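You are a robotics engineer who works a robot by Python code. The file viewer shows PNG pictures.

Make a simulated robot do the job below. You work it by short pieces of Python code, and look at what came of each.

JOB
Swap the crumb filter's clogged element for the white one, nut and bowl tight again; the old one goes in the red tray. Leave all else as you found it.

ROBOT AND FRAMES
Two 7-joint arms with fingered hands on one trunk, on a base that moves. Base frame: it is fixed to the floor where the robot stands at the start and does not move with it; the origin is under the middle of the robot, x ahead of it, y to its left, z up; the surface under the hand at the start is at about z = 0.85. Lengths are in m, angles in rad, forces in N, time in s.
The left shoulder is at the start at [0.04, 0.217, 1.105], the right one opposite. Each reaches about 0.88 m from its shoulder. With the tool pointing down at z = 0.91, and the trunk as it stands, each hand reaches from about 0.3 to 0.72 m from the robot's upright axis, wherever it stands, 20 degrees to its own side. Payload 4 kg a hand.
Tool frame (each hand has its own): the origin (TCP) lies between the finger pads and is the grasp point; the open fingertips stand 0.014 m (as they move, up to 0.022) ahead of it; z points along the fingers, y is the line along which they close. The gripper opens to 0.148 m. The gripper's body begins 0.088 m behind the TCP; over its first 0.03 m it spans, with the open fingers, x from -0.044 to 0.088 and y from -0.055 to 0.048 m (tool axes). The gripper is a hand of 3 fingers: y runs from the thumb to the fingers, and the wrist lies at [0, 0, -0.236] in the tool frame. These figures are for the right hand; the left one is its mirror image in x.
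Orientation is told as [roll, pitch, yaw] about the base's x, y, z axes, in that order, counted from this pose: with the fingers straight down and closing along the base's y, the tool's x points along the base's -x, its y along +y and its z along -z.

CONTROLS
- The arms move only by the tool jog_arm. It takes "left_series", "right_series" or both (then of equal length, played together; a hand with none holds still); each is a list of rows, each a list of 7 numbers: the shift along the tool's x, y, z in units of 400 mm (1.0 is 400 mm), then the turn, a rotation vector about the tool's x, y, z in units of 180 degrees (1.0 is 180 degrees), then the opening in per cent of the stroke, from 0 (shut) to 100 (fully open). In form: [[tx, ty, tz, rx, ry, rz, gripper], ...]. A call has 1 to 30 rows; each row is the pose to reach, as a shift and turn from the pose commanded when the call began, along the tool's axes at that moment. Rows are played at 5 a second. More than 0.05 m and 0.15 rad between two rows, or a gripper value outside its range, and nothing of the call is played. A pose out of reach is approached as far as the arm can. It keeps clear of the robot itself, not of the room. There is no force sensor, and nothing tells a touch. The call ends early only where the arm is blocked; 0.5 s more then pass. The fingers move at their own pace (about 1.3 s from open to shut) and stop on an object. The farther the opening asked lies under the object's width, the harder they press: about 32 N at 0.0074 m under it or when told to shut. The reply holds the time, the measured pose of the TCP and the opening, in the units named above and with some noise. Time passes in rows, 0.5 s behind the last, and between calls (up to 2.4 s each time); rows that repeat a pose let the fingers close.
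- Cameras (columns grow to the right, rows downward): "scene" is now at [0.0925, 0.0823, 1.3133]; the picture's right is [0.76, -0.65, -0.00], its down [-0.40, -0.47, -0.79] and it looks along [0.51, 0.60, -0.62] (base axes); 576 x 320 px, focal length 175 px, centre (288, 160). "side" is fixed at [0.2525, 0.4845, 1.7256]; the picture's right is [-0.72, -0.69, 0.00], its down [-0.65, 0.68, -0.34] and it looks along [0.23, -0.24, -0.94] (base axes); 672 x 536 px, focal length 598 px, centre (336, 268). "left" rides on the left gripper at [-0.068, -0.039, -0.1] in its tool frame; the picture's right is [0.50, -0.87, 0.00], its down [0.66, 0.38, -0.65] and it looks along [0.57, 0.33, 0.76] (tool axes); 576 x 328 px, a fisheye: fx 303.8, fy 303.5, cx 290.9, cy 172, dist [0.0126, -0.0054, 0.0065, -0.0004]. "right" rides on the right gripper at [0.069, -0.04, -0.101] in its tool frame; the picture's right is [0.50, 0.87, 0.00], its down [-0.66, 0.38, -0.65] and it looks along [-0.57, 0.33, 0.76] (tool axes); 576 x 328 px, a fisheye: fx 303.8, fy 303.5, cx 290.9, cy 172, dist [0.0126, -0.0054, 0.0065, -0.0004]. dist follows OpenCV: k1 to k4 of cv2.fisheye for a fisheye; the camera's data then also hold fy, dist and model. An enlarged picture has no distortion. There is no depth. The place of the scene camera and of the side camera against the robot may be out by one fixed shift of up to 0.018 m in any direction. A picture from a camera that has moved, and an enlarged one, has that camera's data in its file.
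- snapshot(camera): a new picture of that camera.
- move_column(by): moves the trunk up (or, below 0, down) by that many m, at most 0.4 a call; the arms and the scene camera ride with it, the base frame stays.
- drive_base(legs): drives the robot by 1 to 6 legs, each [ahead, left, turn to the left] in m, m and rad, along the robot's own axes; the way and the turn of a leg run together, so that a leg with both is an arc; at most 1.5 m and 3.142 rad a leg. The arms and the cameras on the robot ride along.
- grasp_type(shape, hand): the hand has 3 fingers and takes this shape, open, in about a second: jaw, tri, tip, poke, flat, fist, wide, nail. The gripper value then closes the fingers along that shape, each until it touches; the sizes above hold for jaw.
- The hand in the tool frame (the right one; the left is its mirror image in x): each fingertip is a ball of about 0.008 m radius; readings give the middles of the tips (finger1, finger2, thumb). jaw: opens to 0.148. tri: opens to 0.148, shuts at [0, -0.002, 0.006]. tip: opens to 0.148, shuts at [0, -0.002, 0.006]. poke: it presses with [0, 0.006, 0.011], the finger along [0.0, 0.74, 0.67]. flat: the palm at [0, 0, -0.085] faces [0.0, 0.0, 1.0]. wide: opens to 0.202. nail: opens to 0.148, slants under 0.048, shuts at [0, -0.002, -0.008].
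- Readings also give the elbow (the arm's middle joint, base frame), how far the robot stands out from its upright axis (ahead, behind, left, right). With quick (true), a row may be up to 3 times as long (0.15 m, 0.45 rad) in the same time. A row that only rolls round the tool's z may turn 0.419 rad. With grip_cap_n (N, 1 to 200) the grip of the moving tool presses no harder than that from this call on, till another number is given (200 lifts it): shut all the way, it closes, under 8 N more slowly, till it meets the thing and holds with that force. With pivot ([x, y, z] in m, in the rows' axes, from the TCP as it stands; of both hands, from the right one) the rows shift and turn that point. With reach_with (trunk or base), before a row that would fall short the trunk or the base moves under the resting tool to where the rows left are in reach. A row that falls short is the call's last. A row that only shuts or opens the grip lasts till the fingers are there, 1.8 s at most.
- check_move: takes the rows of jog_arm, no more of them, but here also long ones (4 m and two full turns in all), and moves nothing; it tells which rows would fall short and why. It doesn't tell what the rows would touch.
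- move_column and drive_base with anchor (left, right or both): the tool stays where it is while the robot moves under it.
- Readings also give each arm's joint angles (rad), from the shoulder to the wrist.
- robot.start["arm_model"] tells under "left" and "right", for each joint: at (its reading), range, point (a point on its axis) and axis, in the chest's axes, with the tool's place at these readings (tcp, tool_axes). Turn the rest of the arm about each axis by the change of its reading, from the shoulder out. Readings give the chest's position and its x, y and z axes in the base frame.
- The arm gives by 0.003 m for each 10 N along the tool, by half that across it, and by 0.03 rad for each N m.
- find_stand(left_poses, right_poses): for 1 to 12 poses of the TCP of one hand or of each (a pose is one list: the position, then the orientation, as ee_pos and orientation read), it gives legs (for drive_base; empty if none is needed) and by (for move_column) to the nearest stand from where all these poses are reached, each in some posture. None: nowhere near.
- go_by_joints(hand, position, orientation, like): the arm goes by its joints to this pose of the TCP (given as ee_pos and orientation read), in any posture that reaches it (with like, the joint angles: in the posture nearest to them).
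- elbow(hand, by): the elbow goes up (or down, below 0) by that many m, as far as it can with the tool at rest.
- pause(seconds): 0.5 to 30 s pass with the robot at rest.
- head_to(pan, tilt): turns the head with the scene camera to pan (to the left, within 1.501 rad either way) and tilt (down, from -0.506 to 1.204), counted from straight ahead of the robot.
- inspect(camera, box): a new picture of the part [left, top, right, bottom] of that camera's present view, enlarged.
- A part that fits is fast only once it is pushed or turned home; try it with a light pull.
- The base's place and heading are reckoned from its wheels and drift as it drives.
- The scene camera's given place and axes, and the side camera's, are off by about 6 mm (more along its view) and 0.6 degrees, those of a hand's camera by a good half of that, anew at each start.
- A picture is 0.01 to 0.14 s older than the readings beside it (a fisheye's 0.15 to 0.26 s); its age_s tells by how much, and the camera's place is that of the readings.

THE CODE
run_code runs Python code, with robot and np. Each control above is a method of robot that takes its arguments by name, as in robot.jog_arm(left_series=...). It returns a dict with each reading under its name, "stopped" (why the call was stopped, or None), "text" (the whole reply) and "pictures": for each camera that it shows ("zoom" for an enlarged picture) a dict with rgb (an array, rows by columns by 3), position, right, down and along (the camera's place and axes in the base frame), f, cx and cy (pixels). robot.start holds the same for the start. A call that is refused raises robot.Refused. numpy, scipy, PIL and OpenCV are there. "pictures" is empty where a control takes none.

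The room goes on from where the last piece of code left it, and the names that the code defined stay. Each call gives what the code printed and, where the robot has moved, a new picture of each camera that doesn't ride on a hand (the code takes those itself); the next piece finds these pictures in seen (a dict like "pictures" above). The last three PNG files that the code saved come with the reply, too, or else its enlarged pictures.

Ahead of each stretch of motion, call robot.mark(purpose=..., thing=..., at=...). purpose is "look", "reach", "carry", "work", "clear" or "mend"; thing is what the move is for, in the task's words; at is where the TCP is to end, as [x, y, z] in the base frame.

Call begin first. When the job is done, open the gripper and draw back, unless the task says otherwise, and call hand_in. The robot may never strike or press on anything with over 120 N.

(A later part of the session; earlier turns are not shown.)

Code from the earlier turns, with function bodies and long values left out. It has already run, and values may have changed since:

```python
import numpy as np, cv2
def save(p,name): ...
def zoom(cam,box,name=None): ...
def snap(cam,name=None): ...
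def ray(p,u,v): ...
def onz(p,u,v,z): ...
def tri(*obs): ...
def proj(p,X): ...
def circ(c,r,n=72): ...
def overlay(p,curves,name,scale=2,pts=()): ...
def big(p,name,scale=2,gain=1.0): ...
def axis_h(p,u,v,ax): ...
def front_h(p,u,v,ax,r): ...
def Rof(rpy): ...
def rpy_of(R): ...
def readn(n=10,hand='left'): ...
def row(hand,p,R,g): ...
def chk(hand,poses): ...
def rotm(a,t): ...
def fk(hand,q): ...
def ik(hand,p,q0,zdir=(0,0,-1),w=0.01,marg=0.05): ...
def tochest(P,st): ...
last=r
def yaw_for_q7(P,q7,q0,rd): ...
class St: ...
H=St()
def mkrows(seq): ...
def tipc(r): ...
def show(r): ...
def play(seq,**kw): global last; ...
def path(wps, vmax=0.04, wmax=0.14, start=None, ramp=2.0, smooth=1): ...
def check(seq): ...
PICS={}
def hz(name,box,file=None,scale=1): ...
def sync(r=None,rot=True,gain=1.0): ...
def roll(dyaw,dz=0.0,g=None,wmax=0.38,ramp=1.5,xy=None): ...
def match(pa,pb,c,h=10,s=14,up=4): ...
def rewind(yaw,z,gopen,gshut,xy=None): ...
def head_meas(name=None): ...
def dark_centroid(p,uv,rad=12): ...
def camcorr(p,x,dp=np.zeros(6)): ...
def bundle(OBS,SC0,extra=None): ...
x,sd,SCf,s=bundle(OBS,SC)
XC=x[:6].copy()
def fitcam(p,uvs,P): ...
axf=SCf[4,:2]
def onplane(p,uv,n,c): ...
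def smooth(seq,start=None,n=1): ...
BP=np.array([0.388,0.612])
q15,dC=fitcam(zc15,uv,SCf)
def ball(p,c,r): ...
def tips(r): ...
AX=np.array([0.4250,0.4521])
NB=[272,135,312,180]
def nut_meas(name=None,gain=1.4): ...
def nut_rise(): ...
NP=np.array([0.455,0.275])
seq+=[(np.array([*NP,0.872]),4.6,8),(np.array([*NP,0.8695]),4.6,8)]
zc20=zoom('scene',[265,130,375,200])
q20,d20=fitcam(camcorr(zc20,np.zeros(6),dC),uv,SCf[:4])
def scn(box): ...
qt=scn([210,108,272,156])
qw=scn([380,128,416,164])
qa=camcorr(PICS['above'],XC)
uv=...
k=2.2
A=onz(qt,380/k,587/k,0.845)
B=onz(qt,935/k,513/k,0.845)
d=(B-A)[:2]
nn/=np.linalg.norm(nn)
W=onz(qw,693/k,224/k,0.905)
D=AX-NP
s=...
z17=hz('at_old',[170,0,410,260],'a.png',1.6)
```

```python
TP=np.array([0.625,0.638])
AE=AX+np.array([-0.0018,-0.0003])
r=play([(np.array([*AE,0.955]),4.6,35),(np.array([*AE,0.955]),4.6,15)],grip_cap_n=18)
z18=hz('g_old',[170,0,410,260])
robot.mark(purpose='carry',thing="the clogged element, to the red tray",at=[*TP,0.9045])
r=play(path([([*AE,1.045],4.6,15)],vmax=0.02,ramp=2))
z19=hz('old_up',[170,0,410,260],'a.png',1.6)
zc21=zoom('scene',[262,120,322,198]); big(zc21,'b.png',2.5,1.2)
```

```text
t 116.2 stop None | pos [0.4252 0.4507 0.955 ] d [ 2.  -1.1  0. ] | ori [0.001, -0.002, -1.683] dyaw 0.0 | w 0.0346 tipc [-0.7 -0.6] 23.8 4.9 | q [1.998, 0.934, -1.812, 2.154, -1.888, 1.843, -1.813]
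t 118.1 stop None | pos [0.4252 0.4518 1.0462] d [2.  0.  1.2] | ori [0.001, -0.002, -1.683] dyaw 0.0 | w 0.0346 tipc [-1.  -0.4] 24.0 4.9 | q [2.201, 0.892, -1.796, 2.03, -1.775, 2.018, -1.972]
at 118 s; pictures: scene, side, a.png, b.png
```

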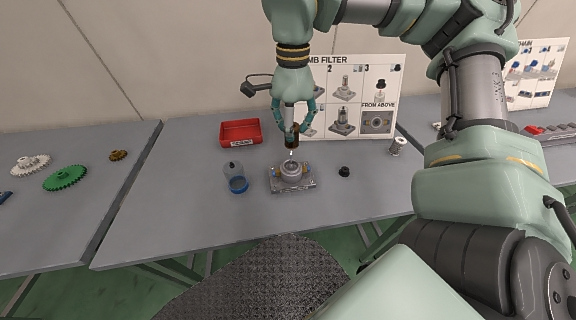

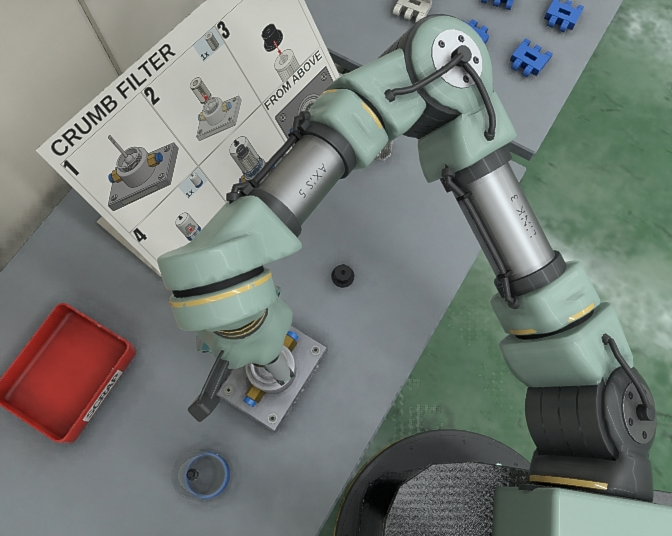

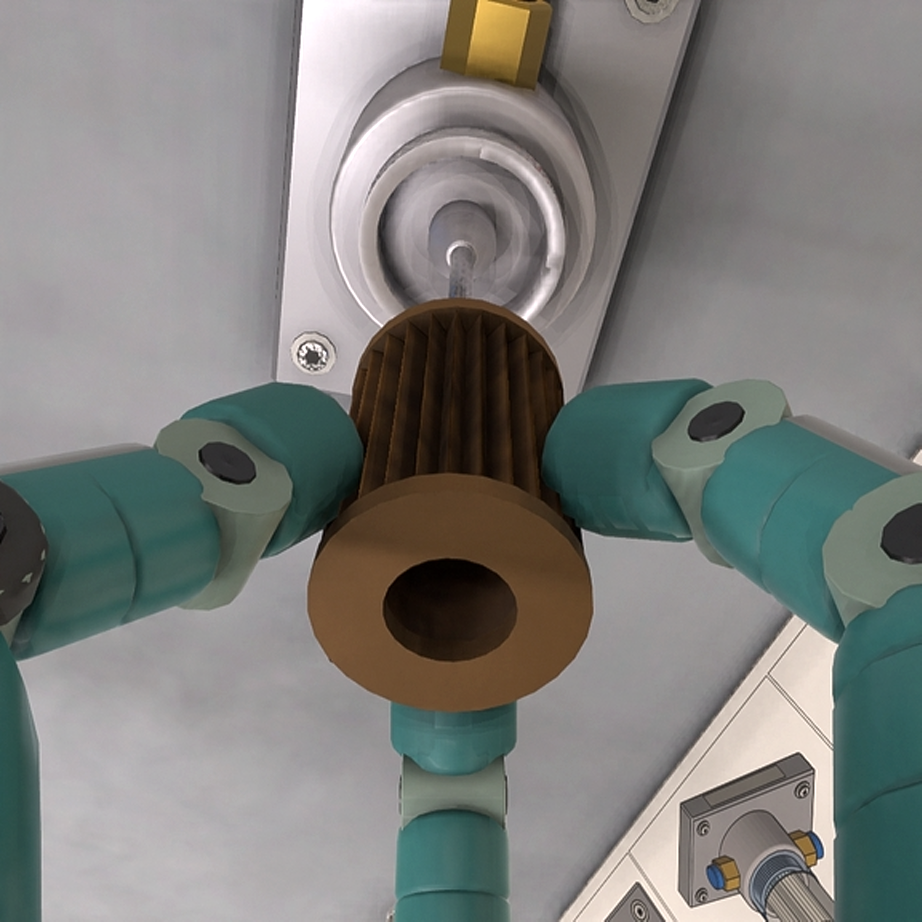

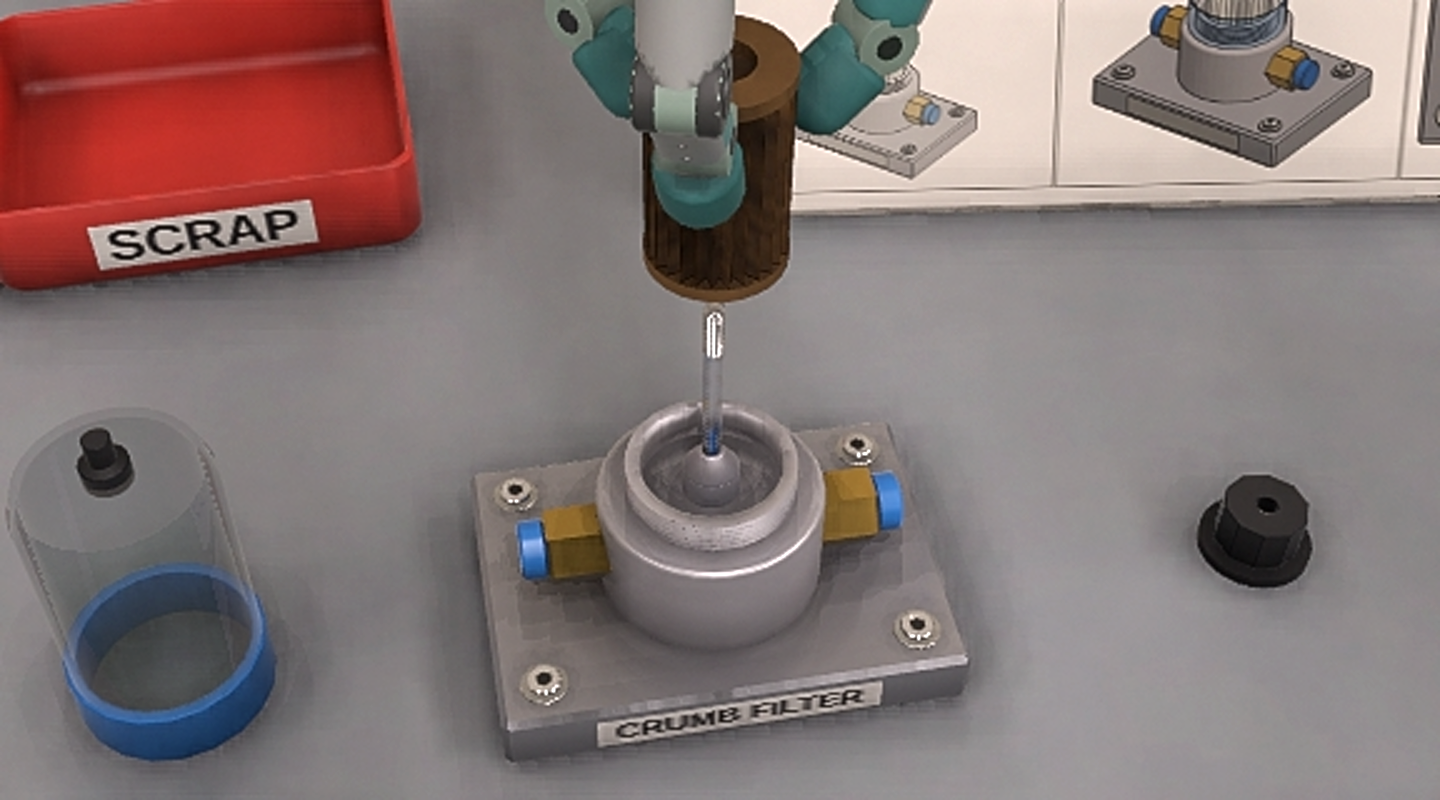

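```python
def in_tool(p,uv,s=1.6):
    # where the ray of a hand picture passes the tool's axis: (ahead of TCP, sideways)
    q=camcorr(p,XC); rd=p['rd']; R=Rof(rd['right_orientation'])
    o,d=ray(q,(uv[0]+0.5)/s-0.5,(uv[1]+0.5)/s-0.5)
    R0=np.stack([p['right'],p['down'],p['along']],1); RT=np.array([[0.5,0.866,0],[-0.655,0.378,-0.654],[-0.567,0.327,0.756]]).T
    Rt=R0@RT.T; ot=np.array([0.069,-0.04,-0.101])+Rt.T@(o-np.array(p['position'])); dt=Rt.T@d
    t=-(ot[:2]@dt[:2])/(dt[:2]@dt[:2]); X=ot+t*dt
    return round(X[2],4), round(float(X[:2]@np.array([0.5,0.866])),4)
print('top before',in_tool(z17,(440,580)),'now',in_tool(z19,(451,608)))
D=TP-AE
seq=smooth(path([([*(AE+0.4*D),1.03],4.6,15),([*(AE+0.85*D),0.985],4.6,15),([*TP,0.955],4.6,15),([*TP,0.912],4.6,15)],vmax=0.035))
seq+=[(np.array([*TP,0.906]),4.6,15),(np.array([*TP,0.903]),4.6,15)]
c=check(seq); print(len(seq),c)
if 'every row' in c:
    r=play(seq)
    z20=hz('old_tray',[170,0,410,260],'a.png',1.6)
    zc22=zoom('scene',[205,95,280,160]); big(zc22,'b.png',2.2,1.2)
```

```text
top before (np.float64(0.0023), -0.0025) now (np.float64(-0.0038), -0.0009)
14 every row is in reach
right fingertips at the last pose, as now bent (base frame): [[0.639, 0.656, 0.898], [0.635, 0.616, 0.898], [0.602, 0.64, 0.898]]
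t 121.9 stop None | pos [0.6261 0.6373 0.9042] d [ 1.1 -0.7  1.2] | ori [0.001, -0.002, -1.683] dyaw 0.0 | w 0.0347 tipc [-0.3 -0.8] 23.6 5.2 | q [1.733, 0.274, -1.929, 0.695, -1.794, 1.801, -2.597]
at 122 s; pictures: scene, side, a.png, b.png
```

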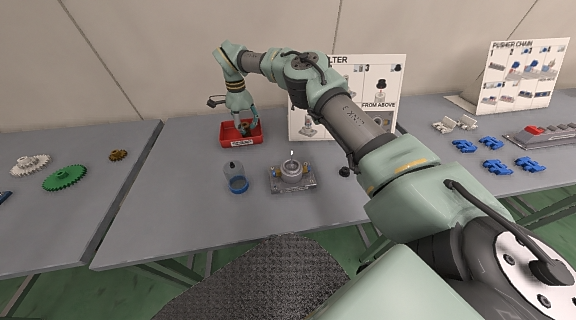

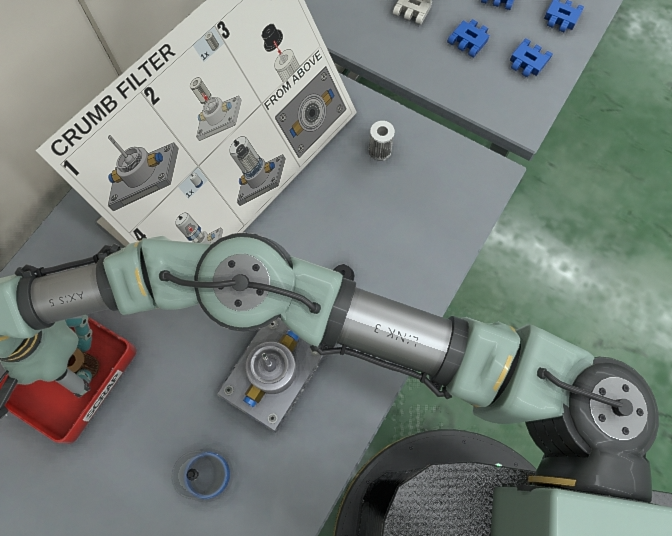

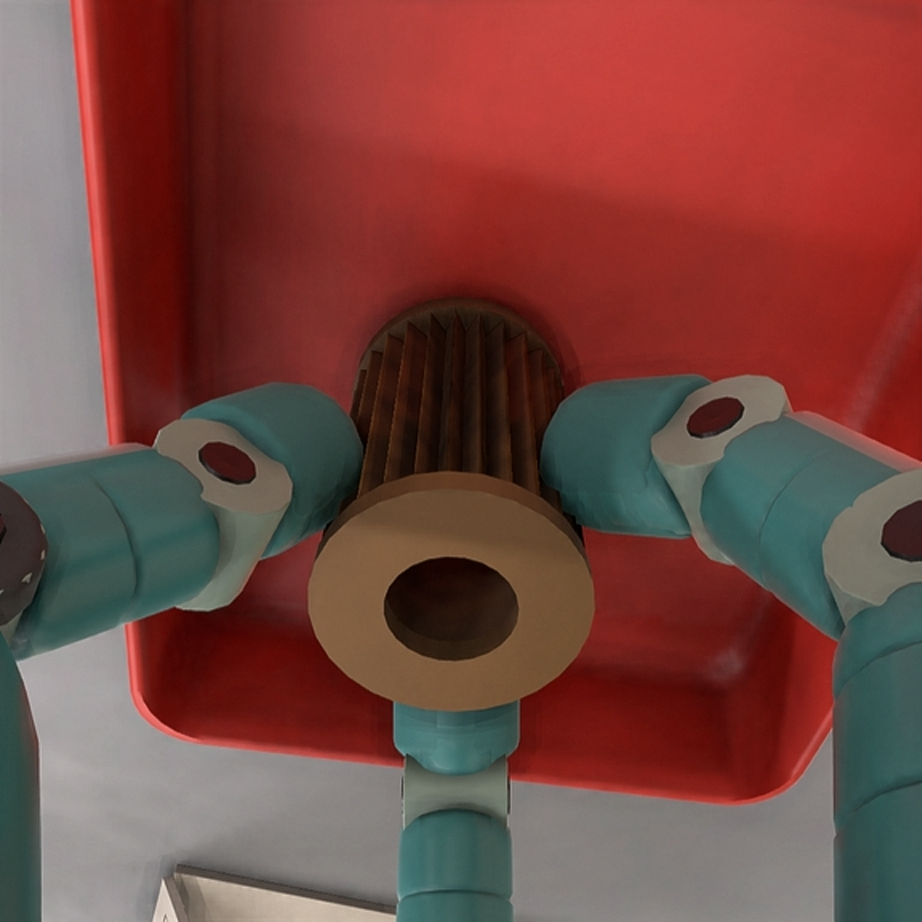

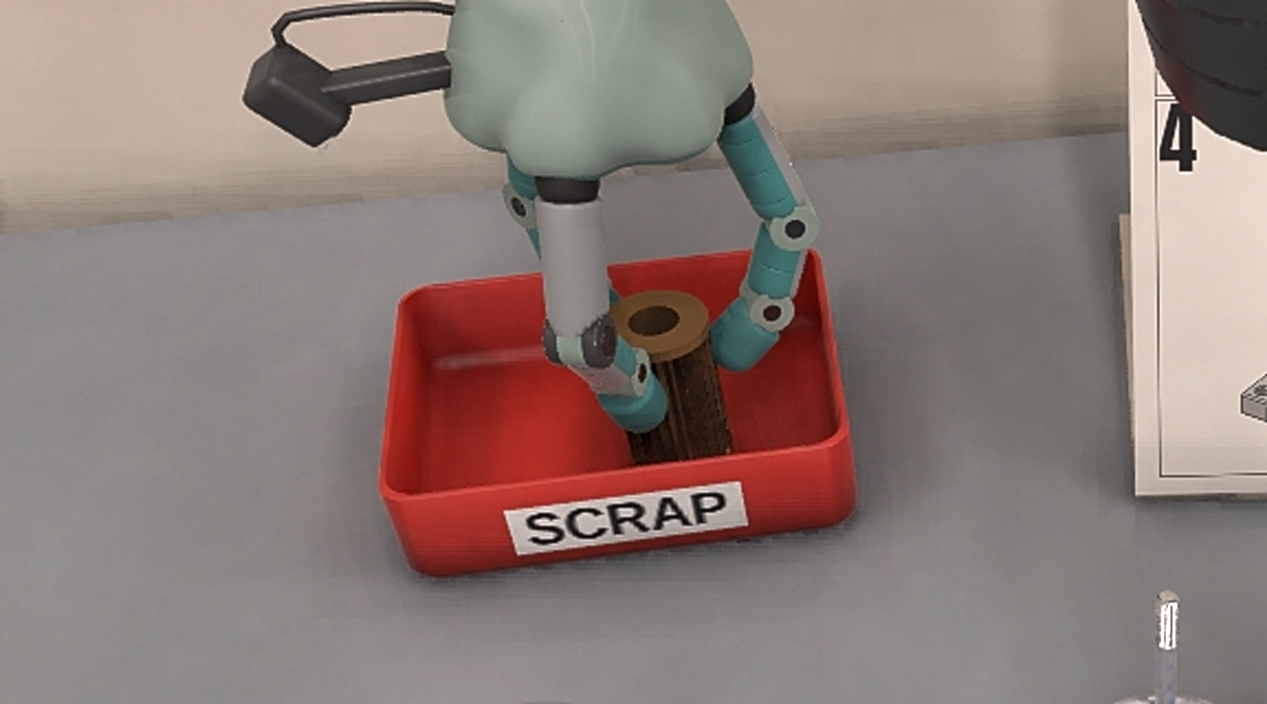

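```python
WP=np.array([0.5612,0.068])
s1=[(np.array([*TP,0.902]),4.6,20),(np.array([*TP,0.902]),4.6,36)]
s1+=path([([*TP,0.95],4.6,38)],vmax=0.025,ramp=1.0,start=(np.array([*TP,0.902]),4.6,36))
robot.mark(purpose='clear',thing="the clogged element in the red tray",at=[*TP,0.95])
r=play(s1)
seq=smooth(path([([0.60,0.615,0.985],4.6,42),([0.535,0.50,1.015],4.55,45),([0.525,0.30,1.01],4.45,45),([0.55,0.11,0.975],4.4,45),([*WP,0.945],4.4,45),([*WP,0.903],4.4,45)],vmax=0.042),n=2)
c=check(seq); print(len(seq),c)
if 'every row' in c:
    robot.mark(purpose='reach',thing="the white element",at=[*WP,0.903])
    r=play(seq)
    z21=hz('at_white',[170,0,410,260],'a.png',1.6)
```

```text
t 124.3 stop None | pos [0.6242 0.6391 0.9502] d [-0.8  1.1  0.2] | ori [-0.001, -0.002, -1.683] dyaw 0.0 | w 0.0557 tipc [-0.4  0.1] 35.6 5.6 | q [1.808, 0.253, -1.955, 0.651, -1.785, 1.897, -2.67]
19 every row is in reach
right fingertips at the last pose, as now bent (base frame): [[0.588, 0.092, 0.897], [0.569, 0.033, 0.897], [0.527, 0.079, 0.897]]
t 131.7 stop None | pos [0.5625 0.0682 0.9033] d [1.3 0.2 0.3] | ori [0.0, 0.002, -1.886] dyaw -0.003 | w 0.066 tipc [ 0.1 -0.3] 41.1 5.8 | q [1.154, 1.747, -1.134, 1.634, -2.122, 1.932, -2.932]
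at 132 s; pictures: scene, side, a.png
```

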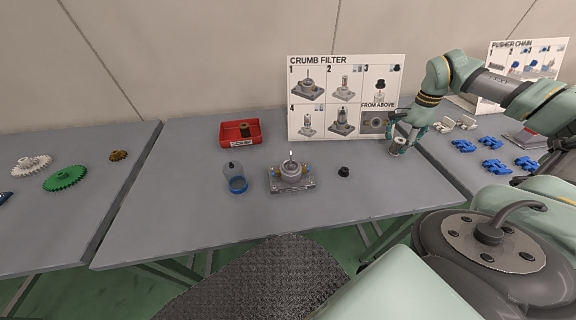

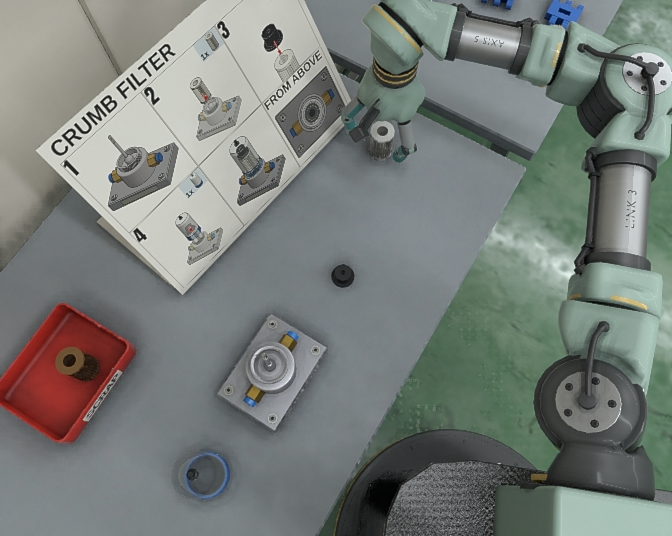

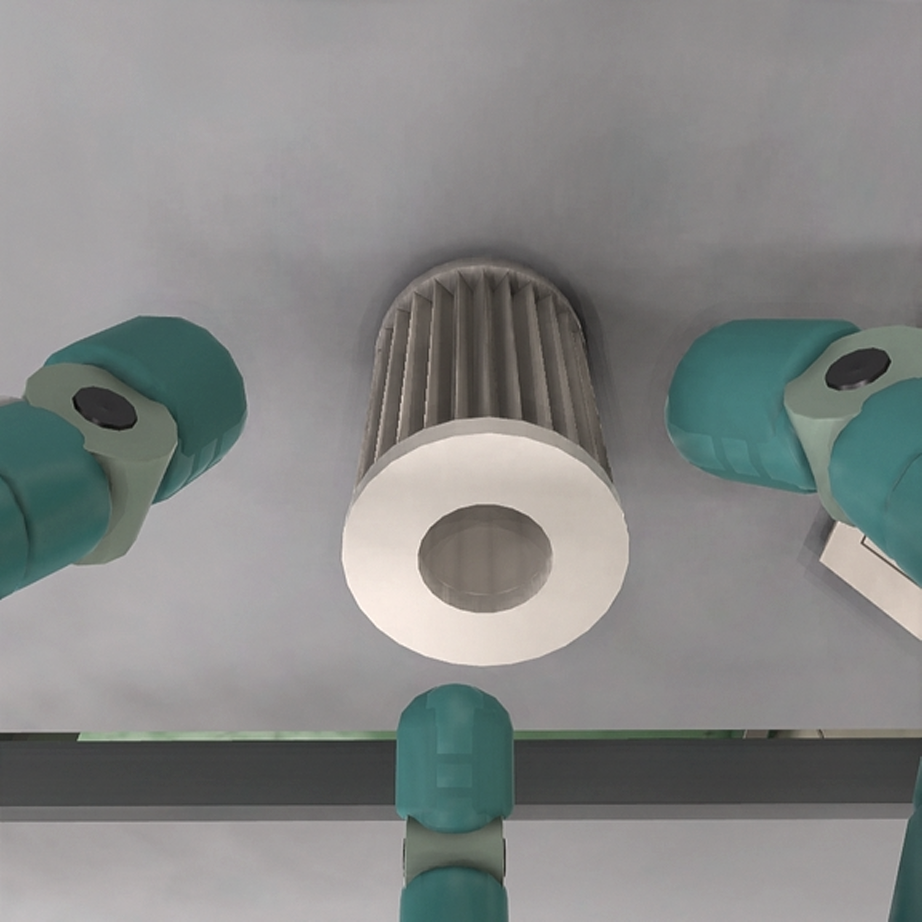

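```python
WP2=WP+np.array([0.0032,0.0052])
r=play([(np.array([*(WP+0.6*(WP2-WP)),0.903]),4.4,41),(np.array([*WP2,0.903]),4.4,36),(np.array([*WP2,0.903]),4.4,15)],grip_cap_n=18)
z22=hz('g_white',[170,0,410,260],'a.png',1.6)
D=AE-WP2
seq=smooth(path([([*WP2,0.925],4.4,15),([*(WP2+0.12*D),0.975],4.4,15),([*(WP2+0.5*D),1.04],4.5,15),([*(WP2+0.85*D),1.055],4.6,15),([*AE,1.048],4.6,15),([*AE,1.036],4.6,15)],vmax=0.038))
c=check(seq); print(len(seq),c)
if 'every row' in c and 0.03<last['right_gripper_width']<0.042:
    robot.mark(purpose='carry',thing="the white element, onto the filter's stud",at=[*AE,0.952])
    r=play(seq)
    z23=hz('white_up',[170,0,410,260],'b.png',1.6)
    zc23=zoom('scene',[262,120,322,198]); big(zc23,'c.png',2.5,1.2)
```

```text
t 133.5 stop None | pos [0.565  0.0735 0.9024] d [ 0.6  0.3 -0.6] | ori [-0.001, 0.002, -1.886] dyaw -0.003 | w 0.0392 tipc [ 0.  -1.9] 23.6 4.4 | q [1.148, 1.733, -1.124, 1.632, -2.133, 1.941, -2.925]
15 every row is in reach
right fingertips at the last pose, as now bent (base frame): [[0.437, 0.47, 1.032], [0.432, 0.43, 1.032], [0.399, 0.454, 1.032]]
t 138.2 stop None | pos [0.4221 0.4522 1.0386] d [-1.1  0.4  2.6] | ori [-0.003, -0.001, -1.684] dyaw -0.001 | w 0.0392 tipc [ 0.5 -0.7] 23.4 4.2 | q [-0.607, 2.367, 0.846, 2.051, -1.456, 1.602, -1.929]
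at 138 s; pictures: scene, side, a.png, b.png, c.png
```

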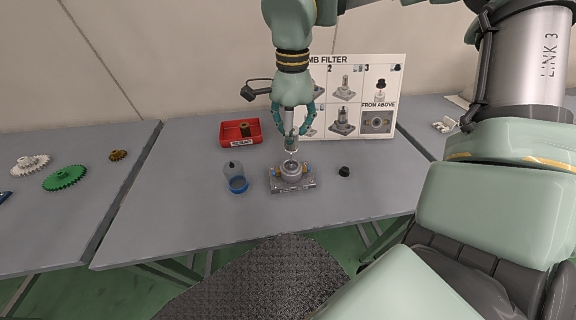

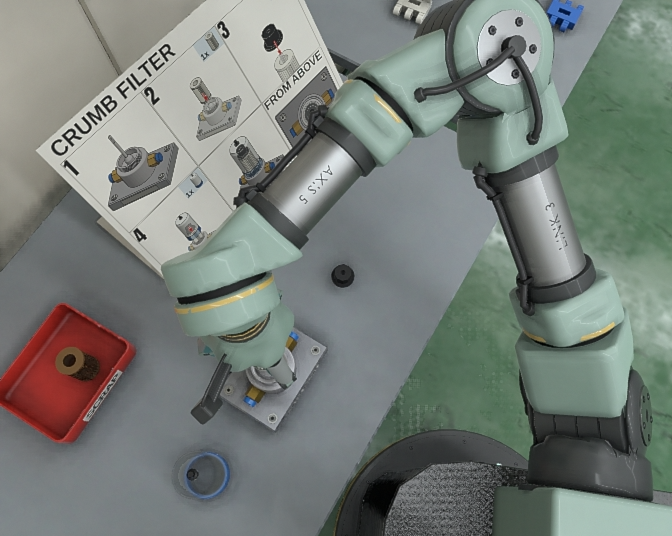

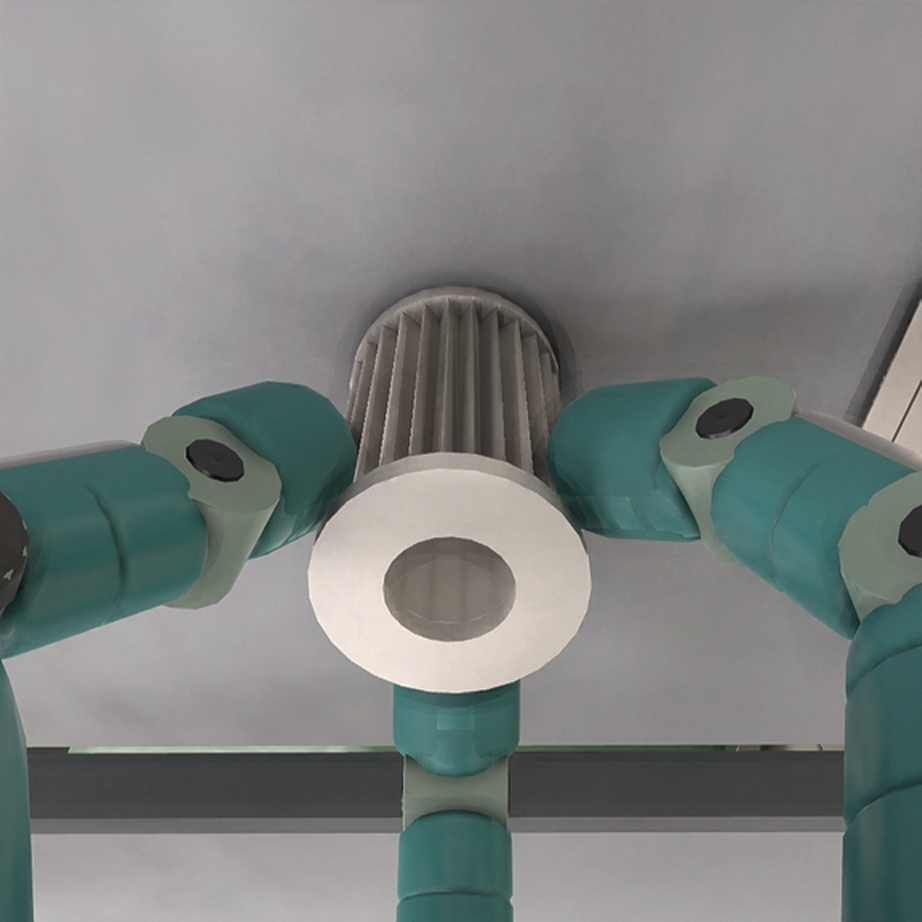

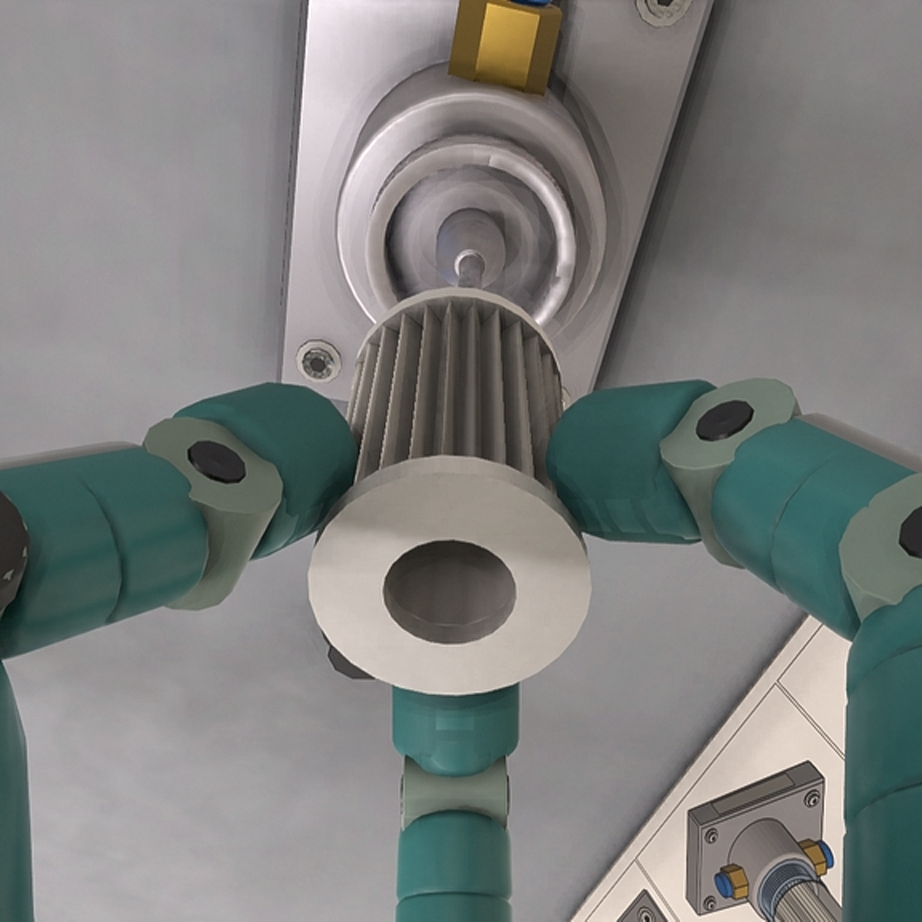

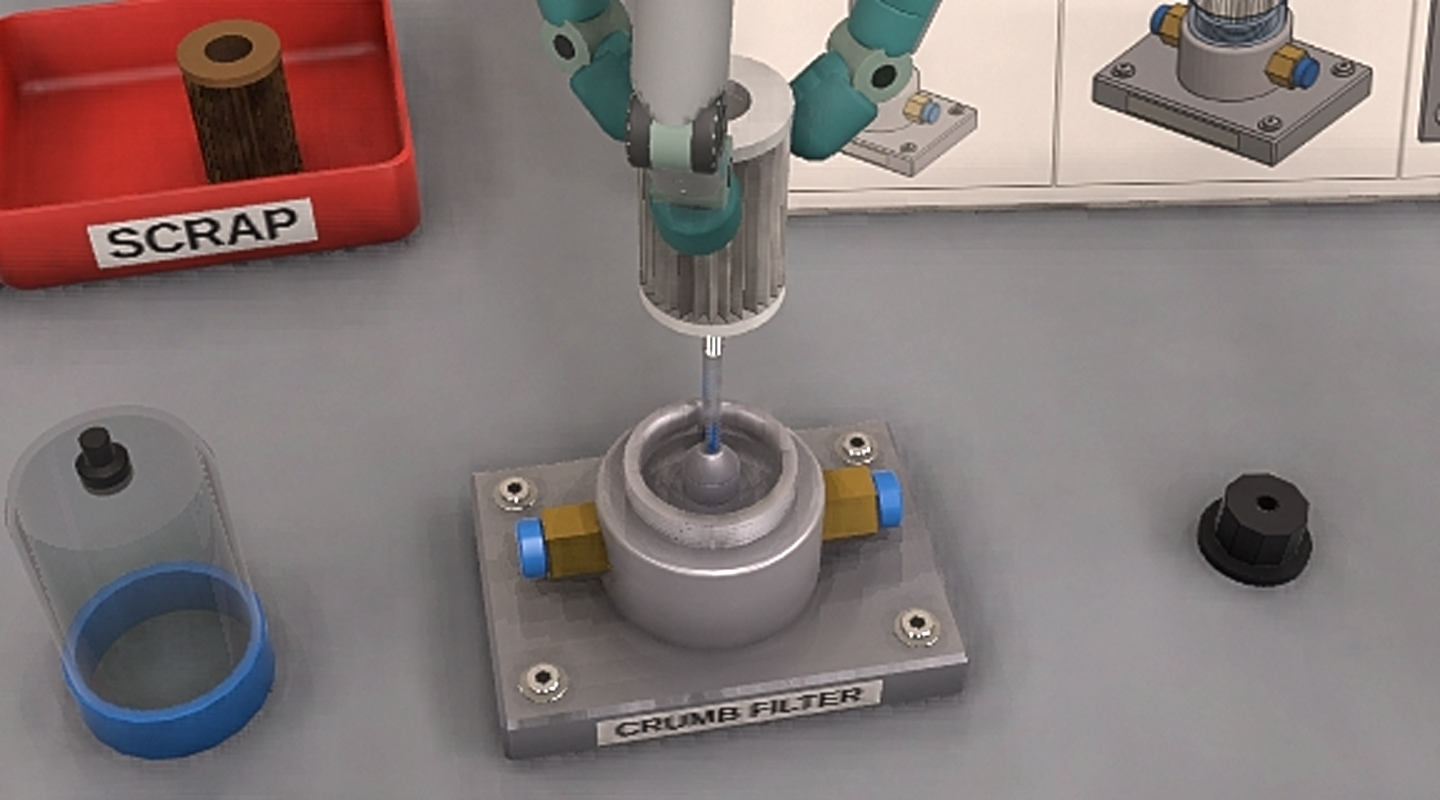

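```python
AW=AE+np.array([0.003,-0.0002])
seq=path([([*AW,1.028],4.6,15),([*AW,0.972],4.6,15)],vmax=0.014,ramp=2)
seq+=[(np.array([*AW,z]),4.6,15) for z in (0.966,0.961,0.957,0.9535,0.951)]
c=check(seq); print(len(seq),c)
if 'every row' in c:
    r=play(seq)
    z24=hz('white_in',[170,0,410,260],'a.png',1.6)
    zc24=zoom('scene',NB); big(zc24,'b.png',2.5,1.2)
```

```text
12 every row is in reach
right fingertips at the last pose, as now bent (base frame): [[0.441, 0.47, 0.947], [0.435, 0.43, 0.947], [0.403, 0.454, 0.947]]
t 141.0 stop None | pos [0.4252 0.4527 0.9556] d [-1.   1.1  4.6] | ori [0.001, 0.005, -1.684] dyaw -0.001 | w 0.0398 tipc [ 0.5 -0.7] 23.4 4.2 | q [-0.77, 2.34, 0.801, 2.149, -1.58, 1.403, -1.749]
at 141 s; pictures: scene, side, a.png, b.png
```

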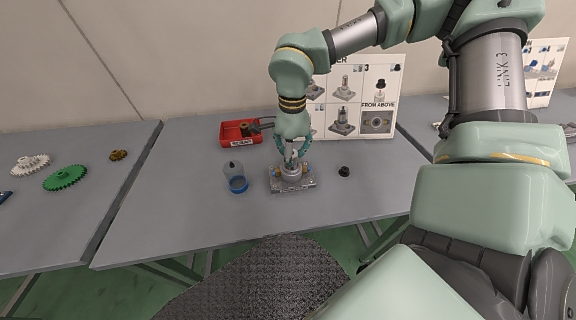

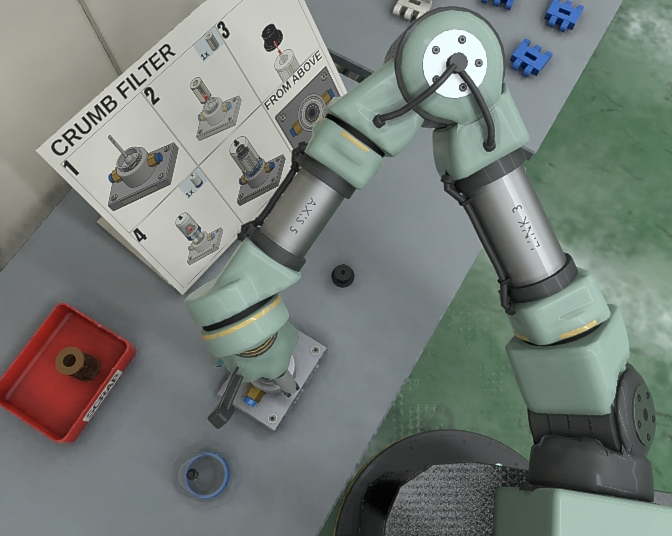

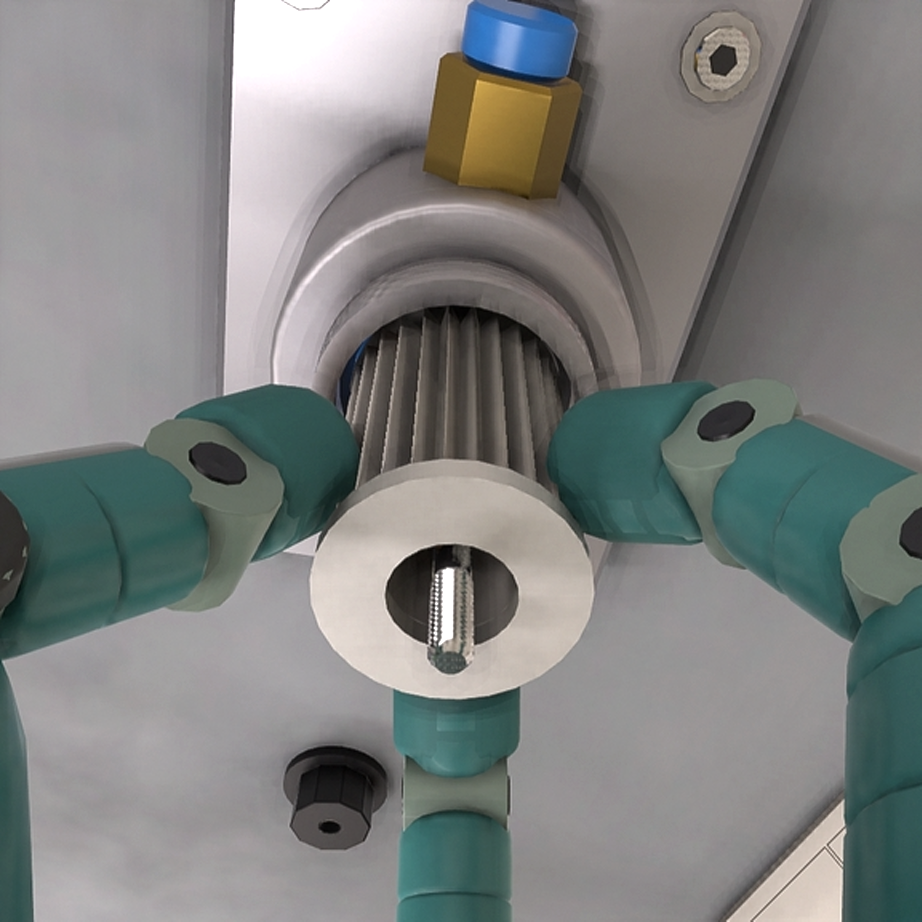

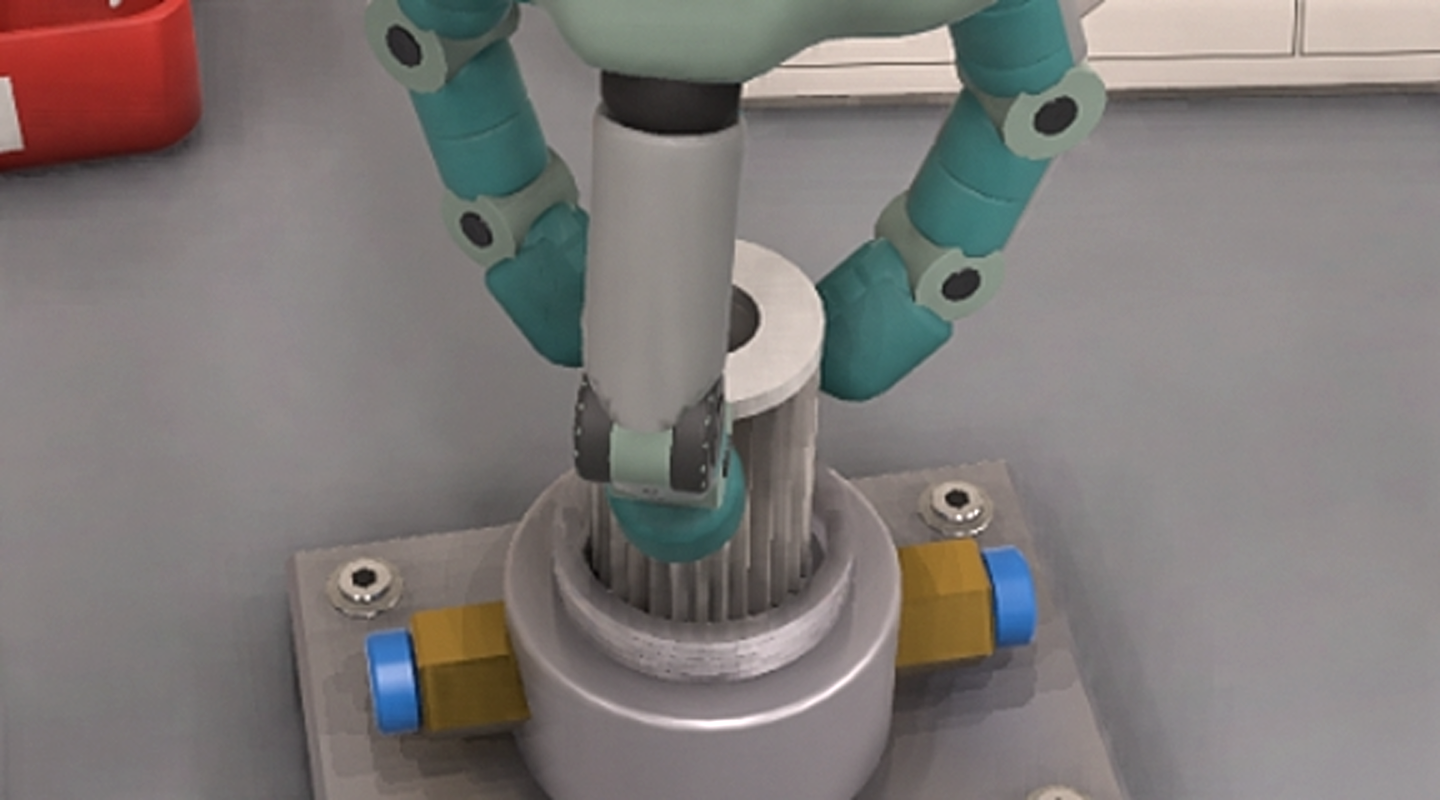

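```python
Rc=np.array(last['chest axes']).T; pc=np.array(last['chest position']); qn=np.array(last['right_joint angles'])
for n,P in dict(nut=[*NP,0.87],nuthi=[*NP,0.95],f=[*AX,0.99],fhi=[*AX,1.07],bowl=[*BP,0.911],bowlhi=[*BP,1.06]).items():
    q,e=ik('right',Rc.T@(np.array(P)-pc),qn,marg=0.03); print(n,q[:6].round(2),round(e,4))
print(check([(np.array([*AX,1.02]),4.6,40),(np.array([*BP,1.0]),4.6,50),(np.array([*BP,0.911]),4.6,50),(np.array([*BP,1.06]),4.6,50),(np.array([*AX,1.06]),5.6,50),(np.array([*AX,0.97]),5.6,50)]))
print(check([(np.array([*AX,1.0]),4.6,40),(np.array([*NP,0.95]),4.6,50),(np.array([*NP,0.87]),4.6,50),(np.array([*NP,0.95]),4.6,50),(np.array([*AX,1.02]),5.6,50),(np.array([*AX,0.99]),5.6,50),(np.array([*AX,0.99]),2.6,50),(np.array([*AX,0.99]),-0.2,50)]))
q24=camcorr(z24,XC); print('nut on bench (hand)',onz(q24,329/1.6,827/1.6,0.865))
print('nut (z17)',onz(camcorr(z17,XC),325/1.6,815/1.6,0.865))
uv=(np.array([(917,622),(543,677),(515,487),(856,442)])+0.5)/2.5-0.5
q23,_=fitcam(camcorr(camcorr(zc23,np.zeros(6),dC),np.zeros(6),d20),uv,SCf[:4])
print('nut (scene)',onz(q23,1266/2.5,503/2.5,0.865),'bowl knob',onz(q23,94/2.5,436/2.5,0.954))
```

```text
nut [-0.64  1.73  0.54  2.25 -2.05  1.7 ] 0.0
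nuthi [-0.39  1.77  0.55  2.21 -1.96  1.92] 0.0
f [-0.71  2.36  0.82  2.09 -1.52  1.48] 0.0
fhi [-0.57  2.4   0.85  1.96 -1.42  1.68] 0.0
bowl [-1.12  2.54  1.13  2.   -1.7   1.38] 0.0544
bowlhi [-1.12  2.54  1.54  1.84 -1.79  1.95] 0.0482
right hand would fall short: row 2, 3, 4, 5 (row 2: joint 1, 2 at its end (1 is at the shoulder); short by 0.043 m and 0.0 rad; another posture of the arm reaches the last pose; with reach_with the robot looks for a place from which the rows are in reach)
right fingertips at the last pose, as now bent (base frame): [[0.418, 0.474, 0.966], [0.448, 0.448, 0.966], [0.41, 0.433, 0.966]]
every row is in reach
right fingertips at the last pose, as now bent (base frame): [[0.408, 0.468, 0.986], [0.447, 0.459, 0.986], [0.421, 0.428, 0.986]]
nut on bench (hand) [0.4547 0.2771 0.865 ]
nut (z17) [0.4535 0.2798 0.865 ]
fit [ 0.0014  0.0003  0.001  -0.0014  0.0038  0.0011] [-0.1 -0.1  0.2 -0.4 -0.5  0.4  0.4  0. ]
nut (scene) [0.4531 0.2726 0.865 ] bowl knob [0.3862 0.613  0.954 ]
at 141 s; pictures: scene, side
```

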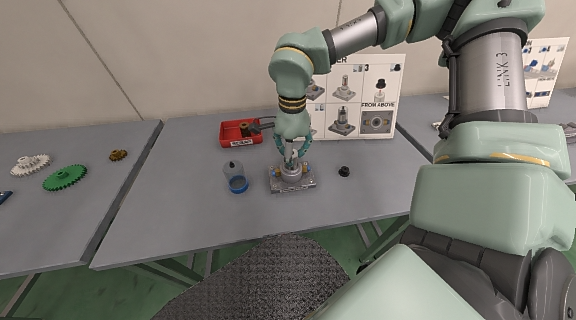

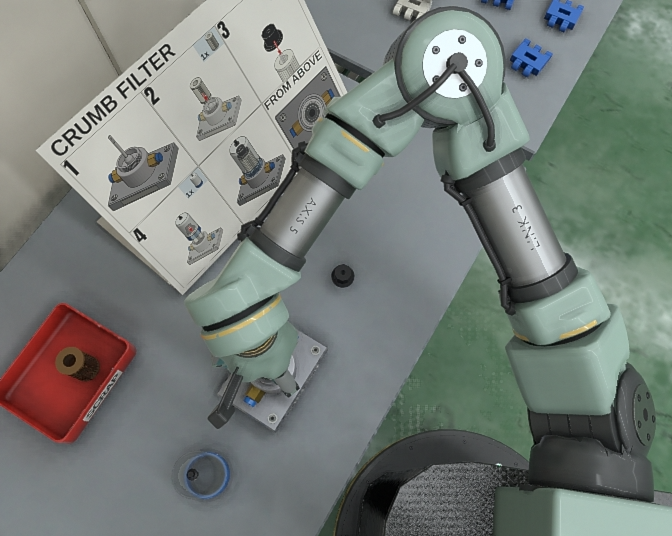

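```python
def ik7(P,yaw,q0,marg=0.05):
    q,e=ik('right',Rc.T@(np.array(P)-pc),np.array(q0,float),marg=marg)
    y0=rpy_of(Rc@fk('right',q)[1])[2]; q7=-(yaw-y0); q7=(q7-q0[6]+np.pi)%(2*np.pi)-np.pi+q0[6]; q[6]=q7
    return q,e
qa,e=ik7([*AW,1.02],4.6,[-0.65,2.36,0.83,2.07,-1.48,1.55,-1.88]); print(qa,e)
for like in ([2.19,1.454,-2.01,2.243,-2.096,2.047,-2.32],[1.6,1.42,-1.4,2.24,-2.2,2.2,-2.4],[1.2,1.42,-1.0,2.24,-2.2,2.2,-2.4],[0.7,1.42,-0.5,2.24,-2.2,2.2,-2.4]):
    qb,e=ik7([*NP,0.96],4.6,like); print('end',qb.round(2),round(e,4))
    for t in np.linspace(0,1,9):
        P,R,pts,_=fk('right',qa+(qb-qa)*t); print('   ',(Rc@P+pc).round(3),(Rc@R[:,2]).round(2),(Rc@pts[3]+pc).round(2))
```

```text
[-0.6546  2.3731  0.8321  2.0482 -1.475   1.5561 -1.9083] 5.841868910046044e-06
end [ 2.25  1.44 -1.98  2.2  -2.09  2.16 -2.4 ] 0.0
    [0.426 0.452 1.02 ] [-0. -0. -1.] [0.4  0.18 1.31]
    [0.471 0.35  1.054] [ 0.11 -0.03 -0.99] [0.35 0.1  1.33]
    [0.48 0.26 1.06] [ 0.13 -0.02 -0.99] [0.3  0.03 1.31]
    [0.47  0.205 1.035] [ 0.1   0.05 -0.99] [ 0.28 -0.03  1.26]
    [0.457 0.19  0.996] [ 0.03  0.13 -0.99] [ 0.27 -0.05  1.2 ]
    [0.448 0.208 0.962] [-0.04  0.19 -0.98] [ 0.29 -0.05  1.14]
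    [0.445 0.239 0.944] [-0.08  0.19 -0.98] [ 0.32 -0.04  1.11]
    [0.447 0.266 0.944] [-0.07  0.12 -0.99] [ 0.35 -0.01  1.11]
    [0.455 0.275 0.96 ] [-0. -0. -1.] [0.38 0.01 1.14]
end [ 1.68  1.45 -1.35  2.21 -2.21  2.31 -2.47] 0.0
    [0.426 0.452 1.02 ] [-0. -0. -1.] [0.4  0.18 1.31]
    [0.467 0.363 1.049] [ 0.1  -0.04 -0.99] [0.36 0.11 1.32]
    [0.479 0.284 1.057] [ 0.13 -0.05 -0.99] [0.33 0.04 1.31]
    [0.475 0.227 1.043] [ 0.11 -0.02 -0.99] [ 0.3  -0.    1.27]
    [0.465 0.2   1.015] [ 0.06  0.03 -1.  ] [ 0.29 -0.03  1.22]
    [0.456 0.201 0.984] [ 0.01  0.08 -1.  ] [ 0.3  -0.04  1.17]
    [0.452 0.221 0.962] [-0.03  0.09 -1.  ] [ 0.32 -0.03  1.13]
    [0.451 0.249 0.953] [-0.04  0.07 -1.  ] [ 0.35 -0.01  1.11]
    [0.455 0.275 0.96 ] [-0. -0. -1.] [0.38 0.02 1.12]
end [ 1.34  1.43 -0.98  2.21 -2.29  2.42 -2.53] 0.0
    [0.426 0.452 1.02 ] [-0. -0. -1.] [0.4  0.18 1.31]
    [0.464 0.37  1.045] [ 0.09 -0.04 -0.99] [0.37 0.11 1.32]
    [0.478 0.297 1.054] [ 0.12 -0.06 -0.99] [0.34 0.05 1.3 ]
    [0.477 0.241 1.044] [ 0.11 -0.05 -0.99] [0.32 0.01 1.27]
    [0.469 0.21  1.021] [ 0.07 -0.02 -1.  ] [ 0.31 -0.02  1.22]
    [0.461 0.204 0.994] [ 0.03  0.02 -1.  ] [ 0.31 -0.03  1.18]
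    [0.456 0.218 0.971] [-0.01  0.04 -1.  ] [ 0.33 -0.03  1.14]
    [0.454 0.245 0.959] [-0.02  0.04 -1.  ] [ 0.36 -0.01  1.11]
    [0.455 0.275 0.96 ] [-0. -0. -1.] [0.39 0.02 1.1 ]
end [ 1.06  1.38 -0.65  2.21 -2.44  2.58 -2.65] 0.0
    [0.426 0.452 1.02 ] [-0. -0. -1.] [0.4  0.18 1.31]
    [0.463 0.375 1.043] [ 0.09 -0.04 -1.  ] [0.37 0.12 1.31]
    [0.478 0.304 1.051] [ 0.12 -0.07 -0.99] [0.35 0.06 1.3 ]
    [0.479 0.25  1.044] [ 0.12 -0.07 -0.99] [0.33 0.02 1.26]
    [0.473 0.217 1.024] [ 0.09 -0.06 -0.99] [ 0.32 -0.01  1.22]
    [0.466 0.207 1.   ] [ 0.05 -0.03 -1.  ] [ 0.32 -0.03  1.18]
    [0.46  0.216 0.977] [ 0.01 -0.01 -1.  ] [ 0.34 -0.02  1.13]
    [0.457 0.241 0.963] [-0.01  0.01 -1.  ] [ 0.36 -0.    1.1 ]
    [0.455 0.275 0.96 ] [-0. -0. -1.] [0.39 0.03 1.08]
at 141 s; pictures: none, as the robot has not moved
```

```python
robot.mark(purpose='clear',thing="the white element on its seat",at=[*AW,1.02])
s1=[(np.array([*AW,0.952]),4.6,36)]+path([([*AW,0.99],4.6,36),([*AW,1.018],4.6,30)],vmax=0.025,ramp=1.0,start=(np.array([*AW,0.952]),4.6,36))
r=play(s1)
z25=hz('white_free',[170,0,410,260],'a.png',1.6)
NP=np.array([0.4548,0.2755])
qb,e=ik7([*NP,0.925],4.6,[1.6,1.42,-1.4,2.24,-2.2,2.2,-2.4]); print(qb)
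robot.mark(purpose='reach',thing="the filter's nut on the bench",at=[*NP,0.87])
r=robot.go_by_joints(hand='right',position=[*map(float,NP),0.925],orientation=[0.0,0.0,4.6-2*np.pi],like=[float(v) for v in qb])
last=r; H.p=np.array([*NP,0.925]); H.yaw=4.6; H.R=Rof([0,0,4.6]); show(r)
z26=hz('over_nut',[200,20,380,220],'b.png',1.6)
```

```text
t 143.3 stop None | pos [0.4263 0.4506 1.0191] d [ 0.1 -1.   1.1] | ori [-0.001, 0.003, -1.684] dyaw -0.001 | w 0.0438 tipc [-0.3  0.3] 30.0 5.7 | q [-0.642, 2.356, 0.836, 2.07, -1.48, 1.559, -1.897]
[ 1.5971  1.4668 -1.3913  2.2336 -2.1884  2.1539 -2.3832]
t 149.0 stop None | pos [0.4538 0.2765 0.9243] d [-1.   1.  -0.7] | ori [-0.001, -0.003, -1.688] dyaw -0.005 | w 0.0444 tipc [-0.3  0.3] 30.0 5.7 | q [1.546, 1.478, -1.325, 2.246, -2.194, 2.173, -2.386]
at 149 s; pictures: scene, side, a.png, b.png
```

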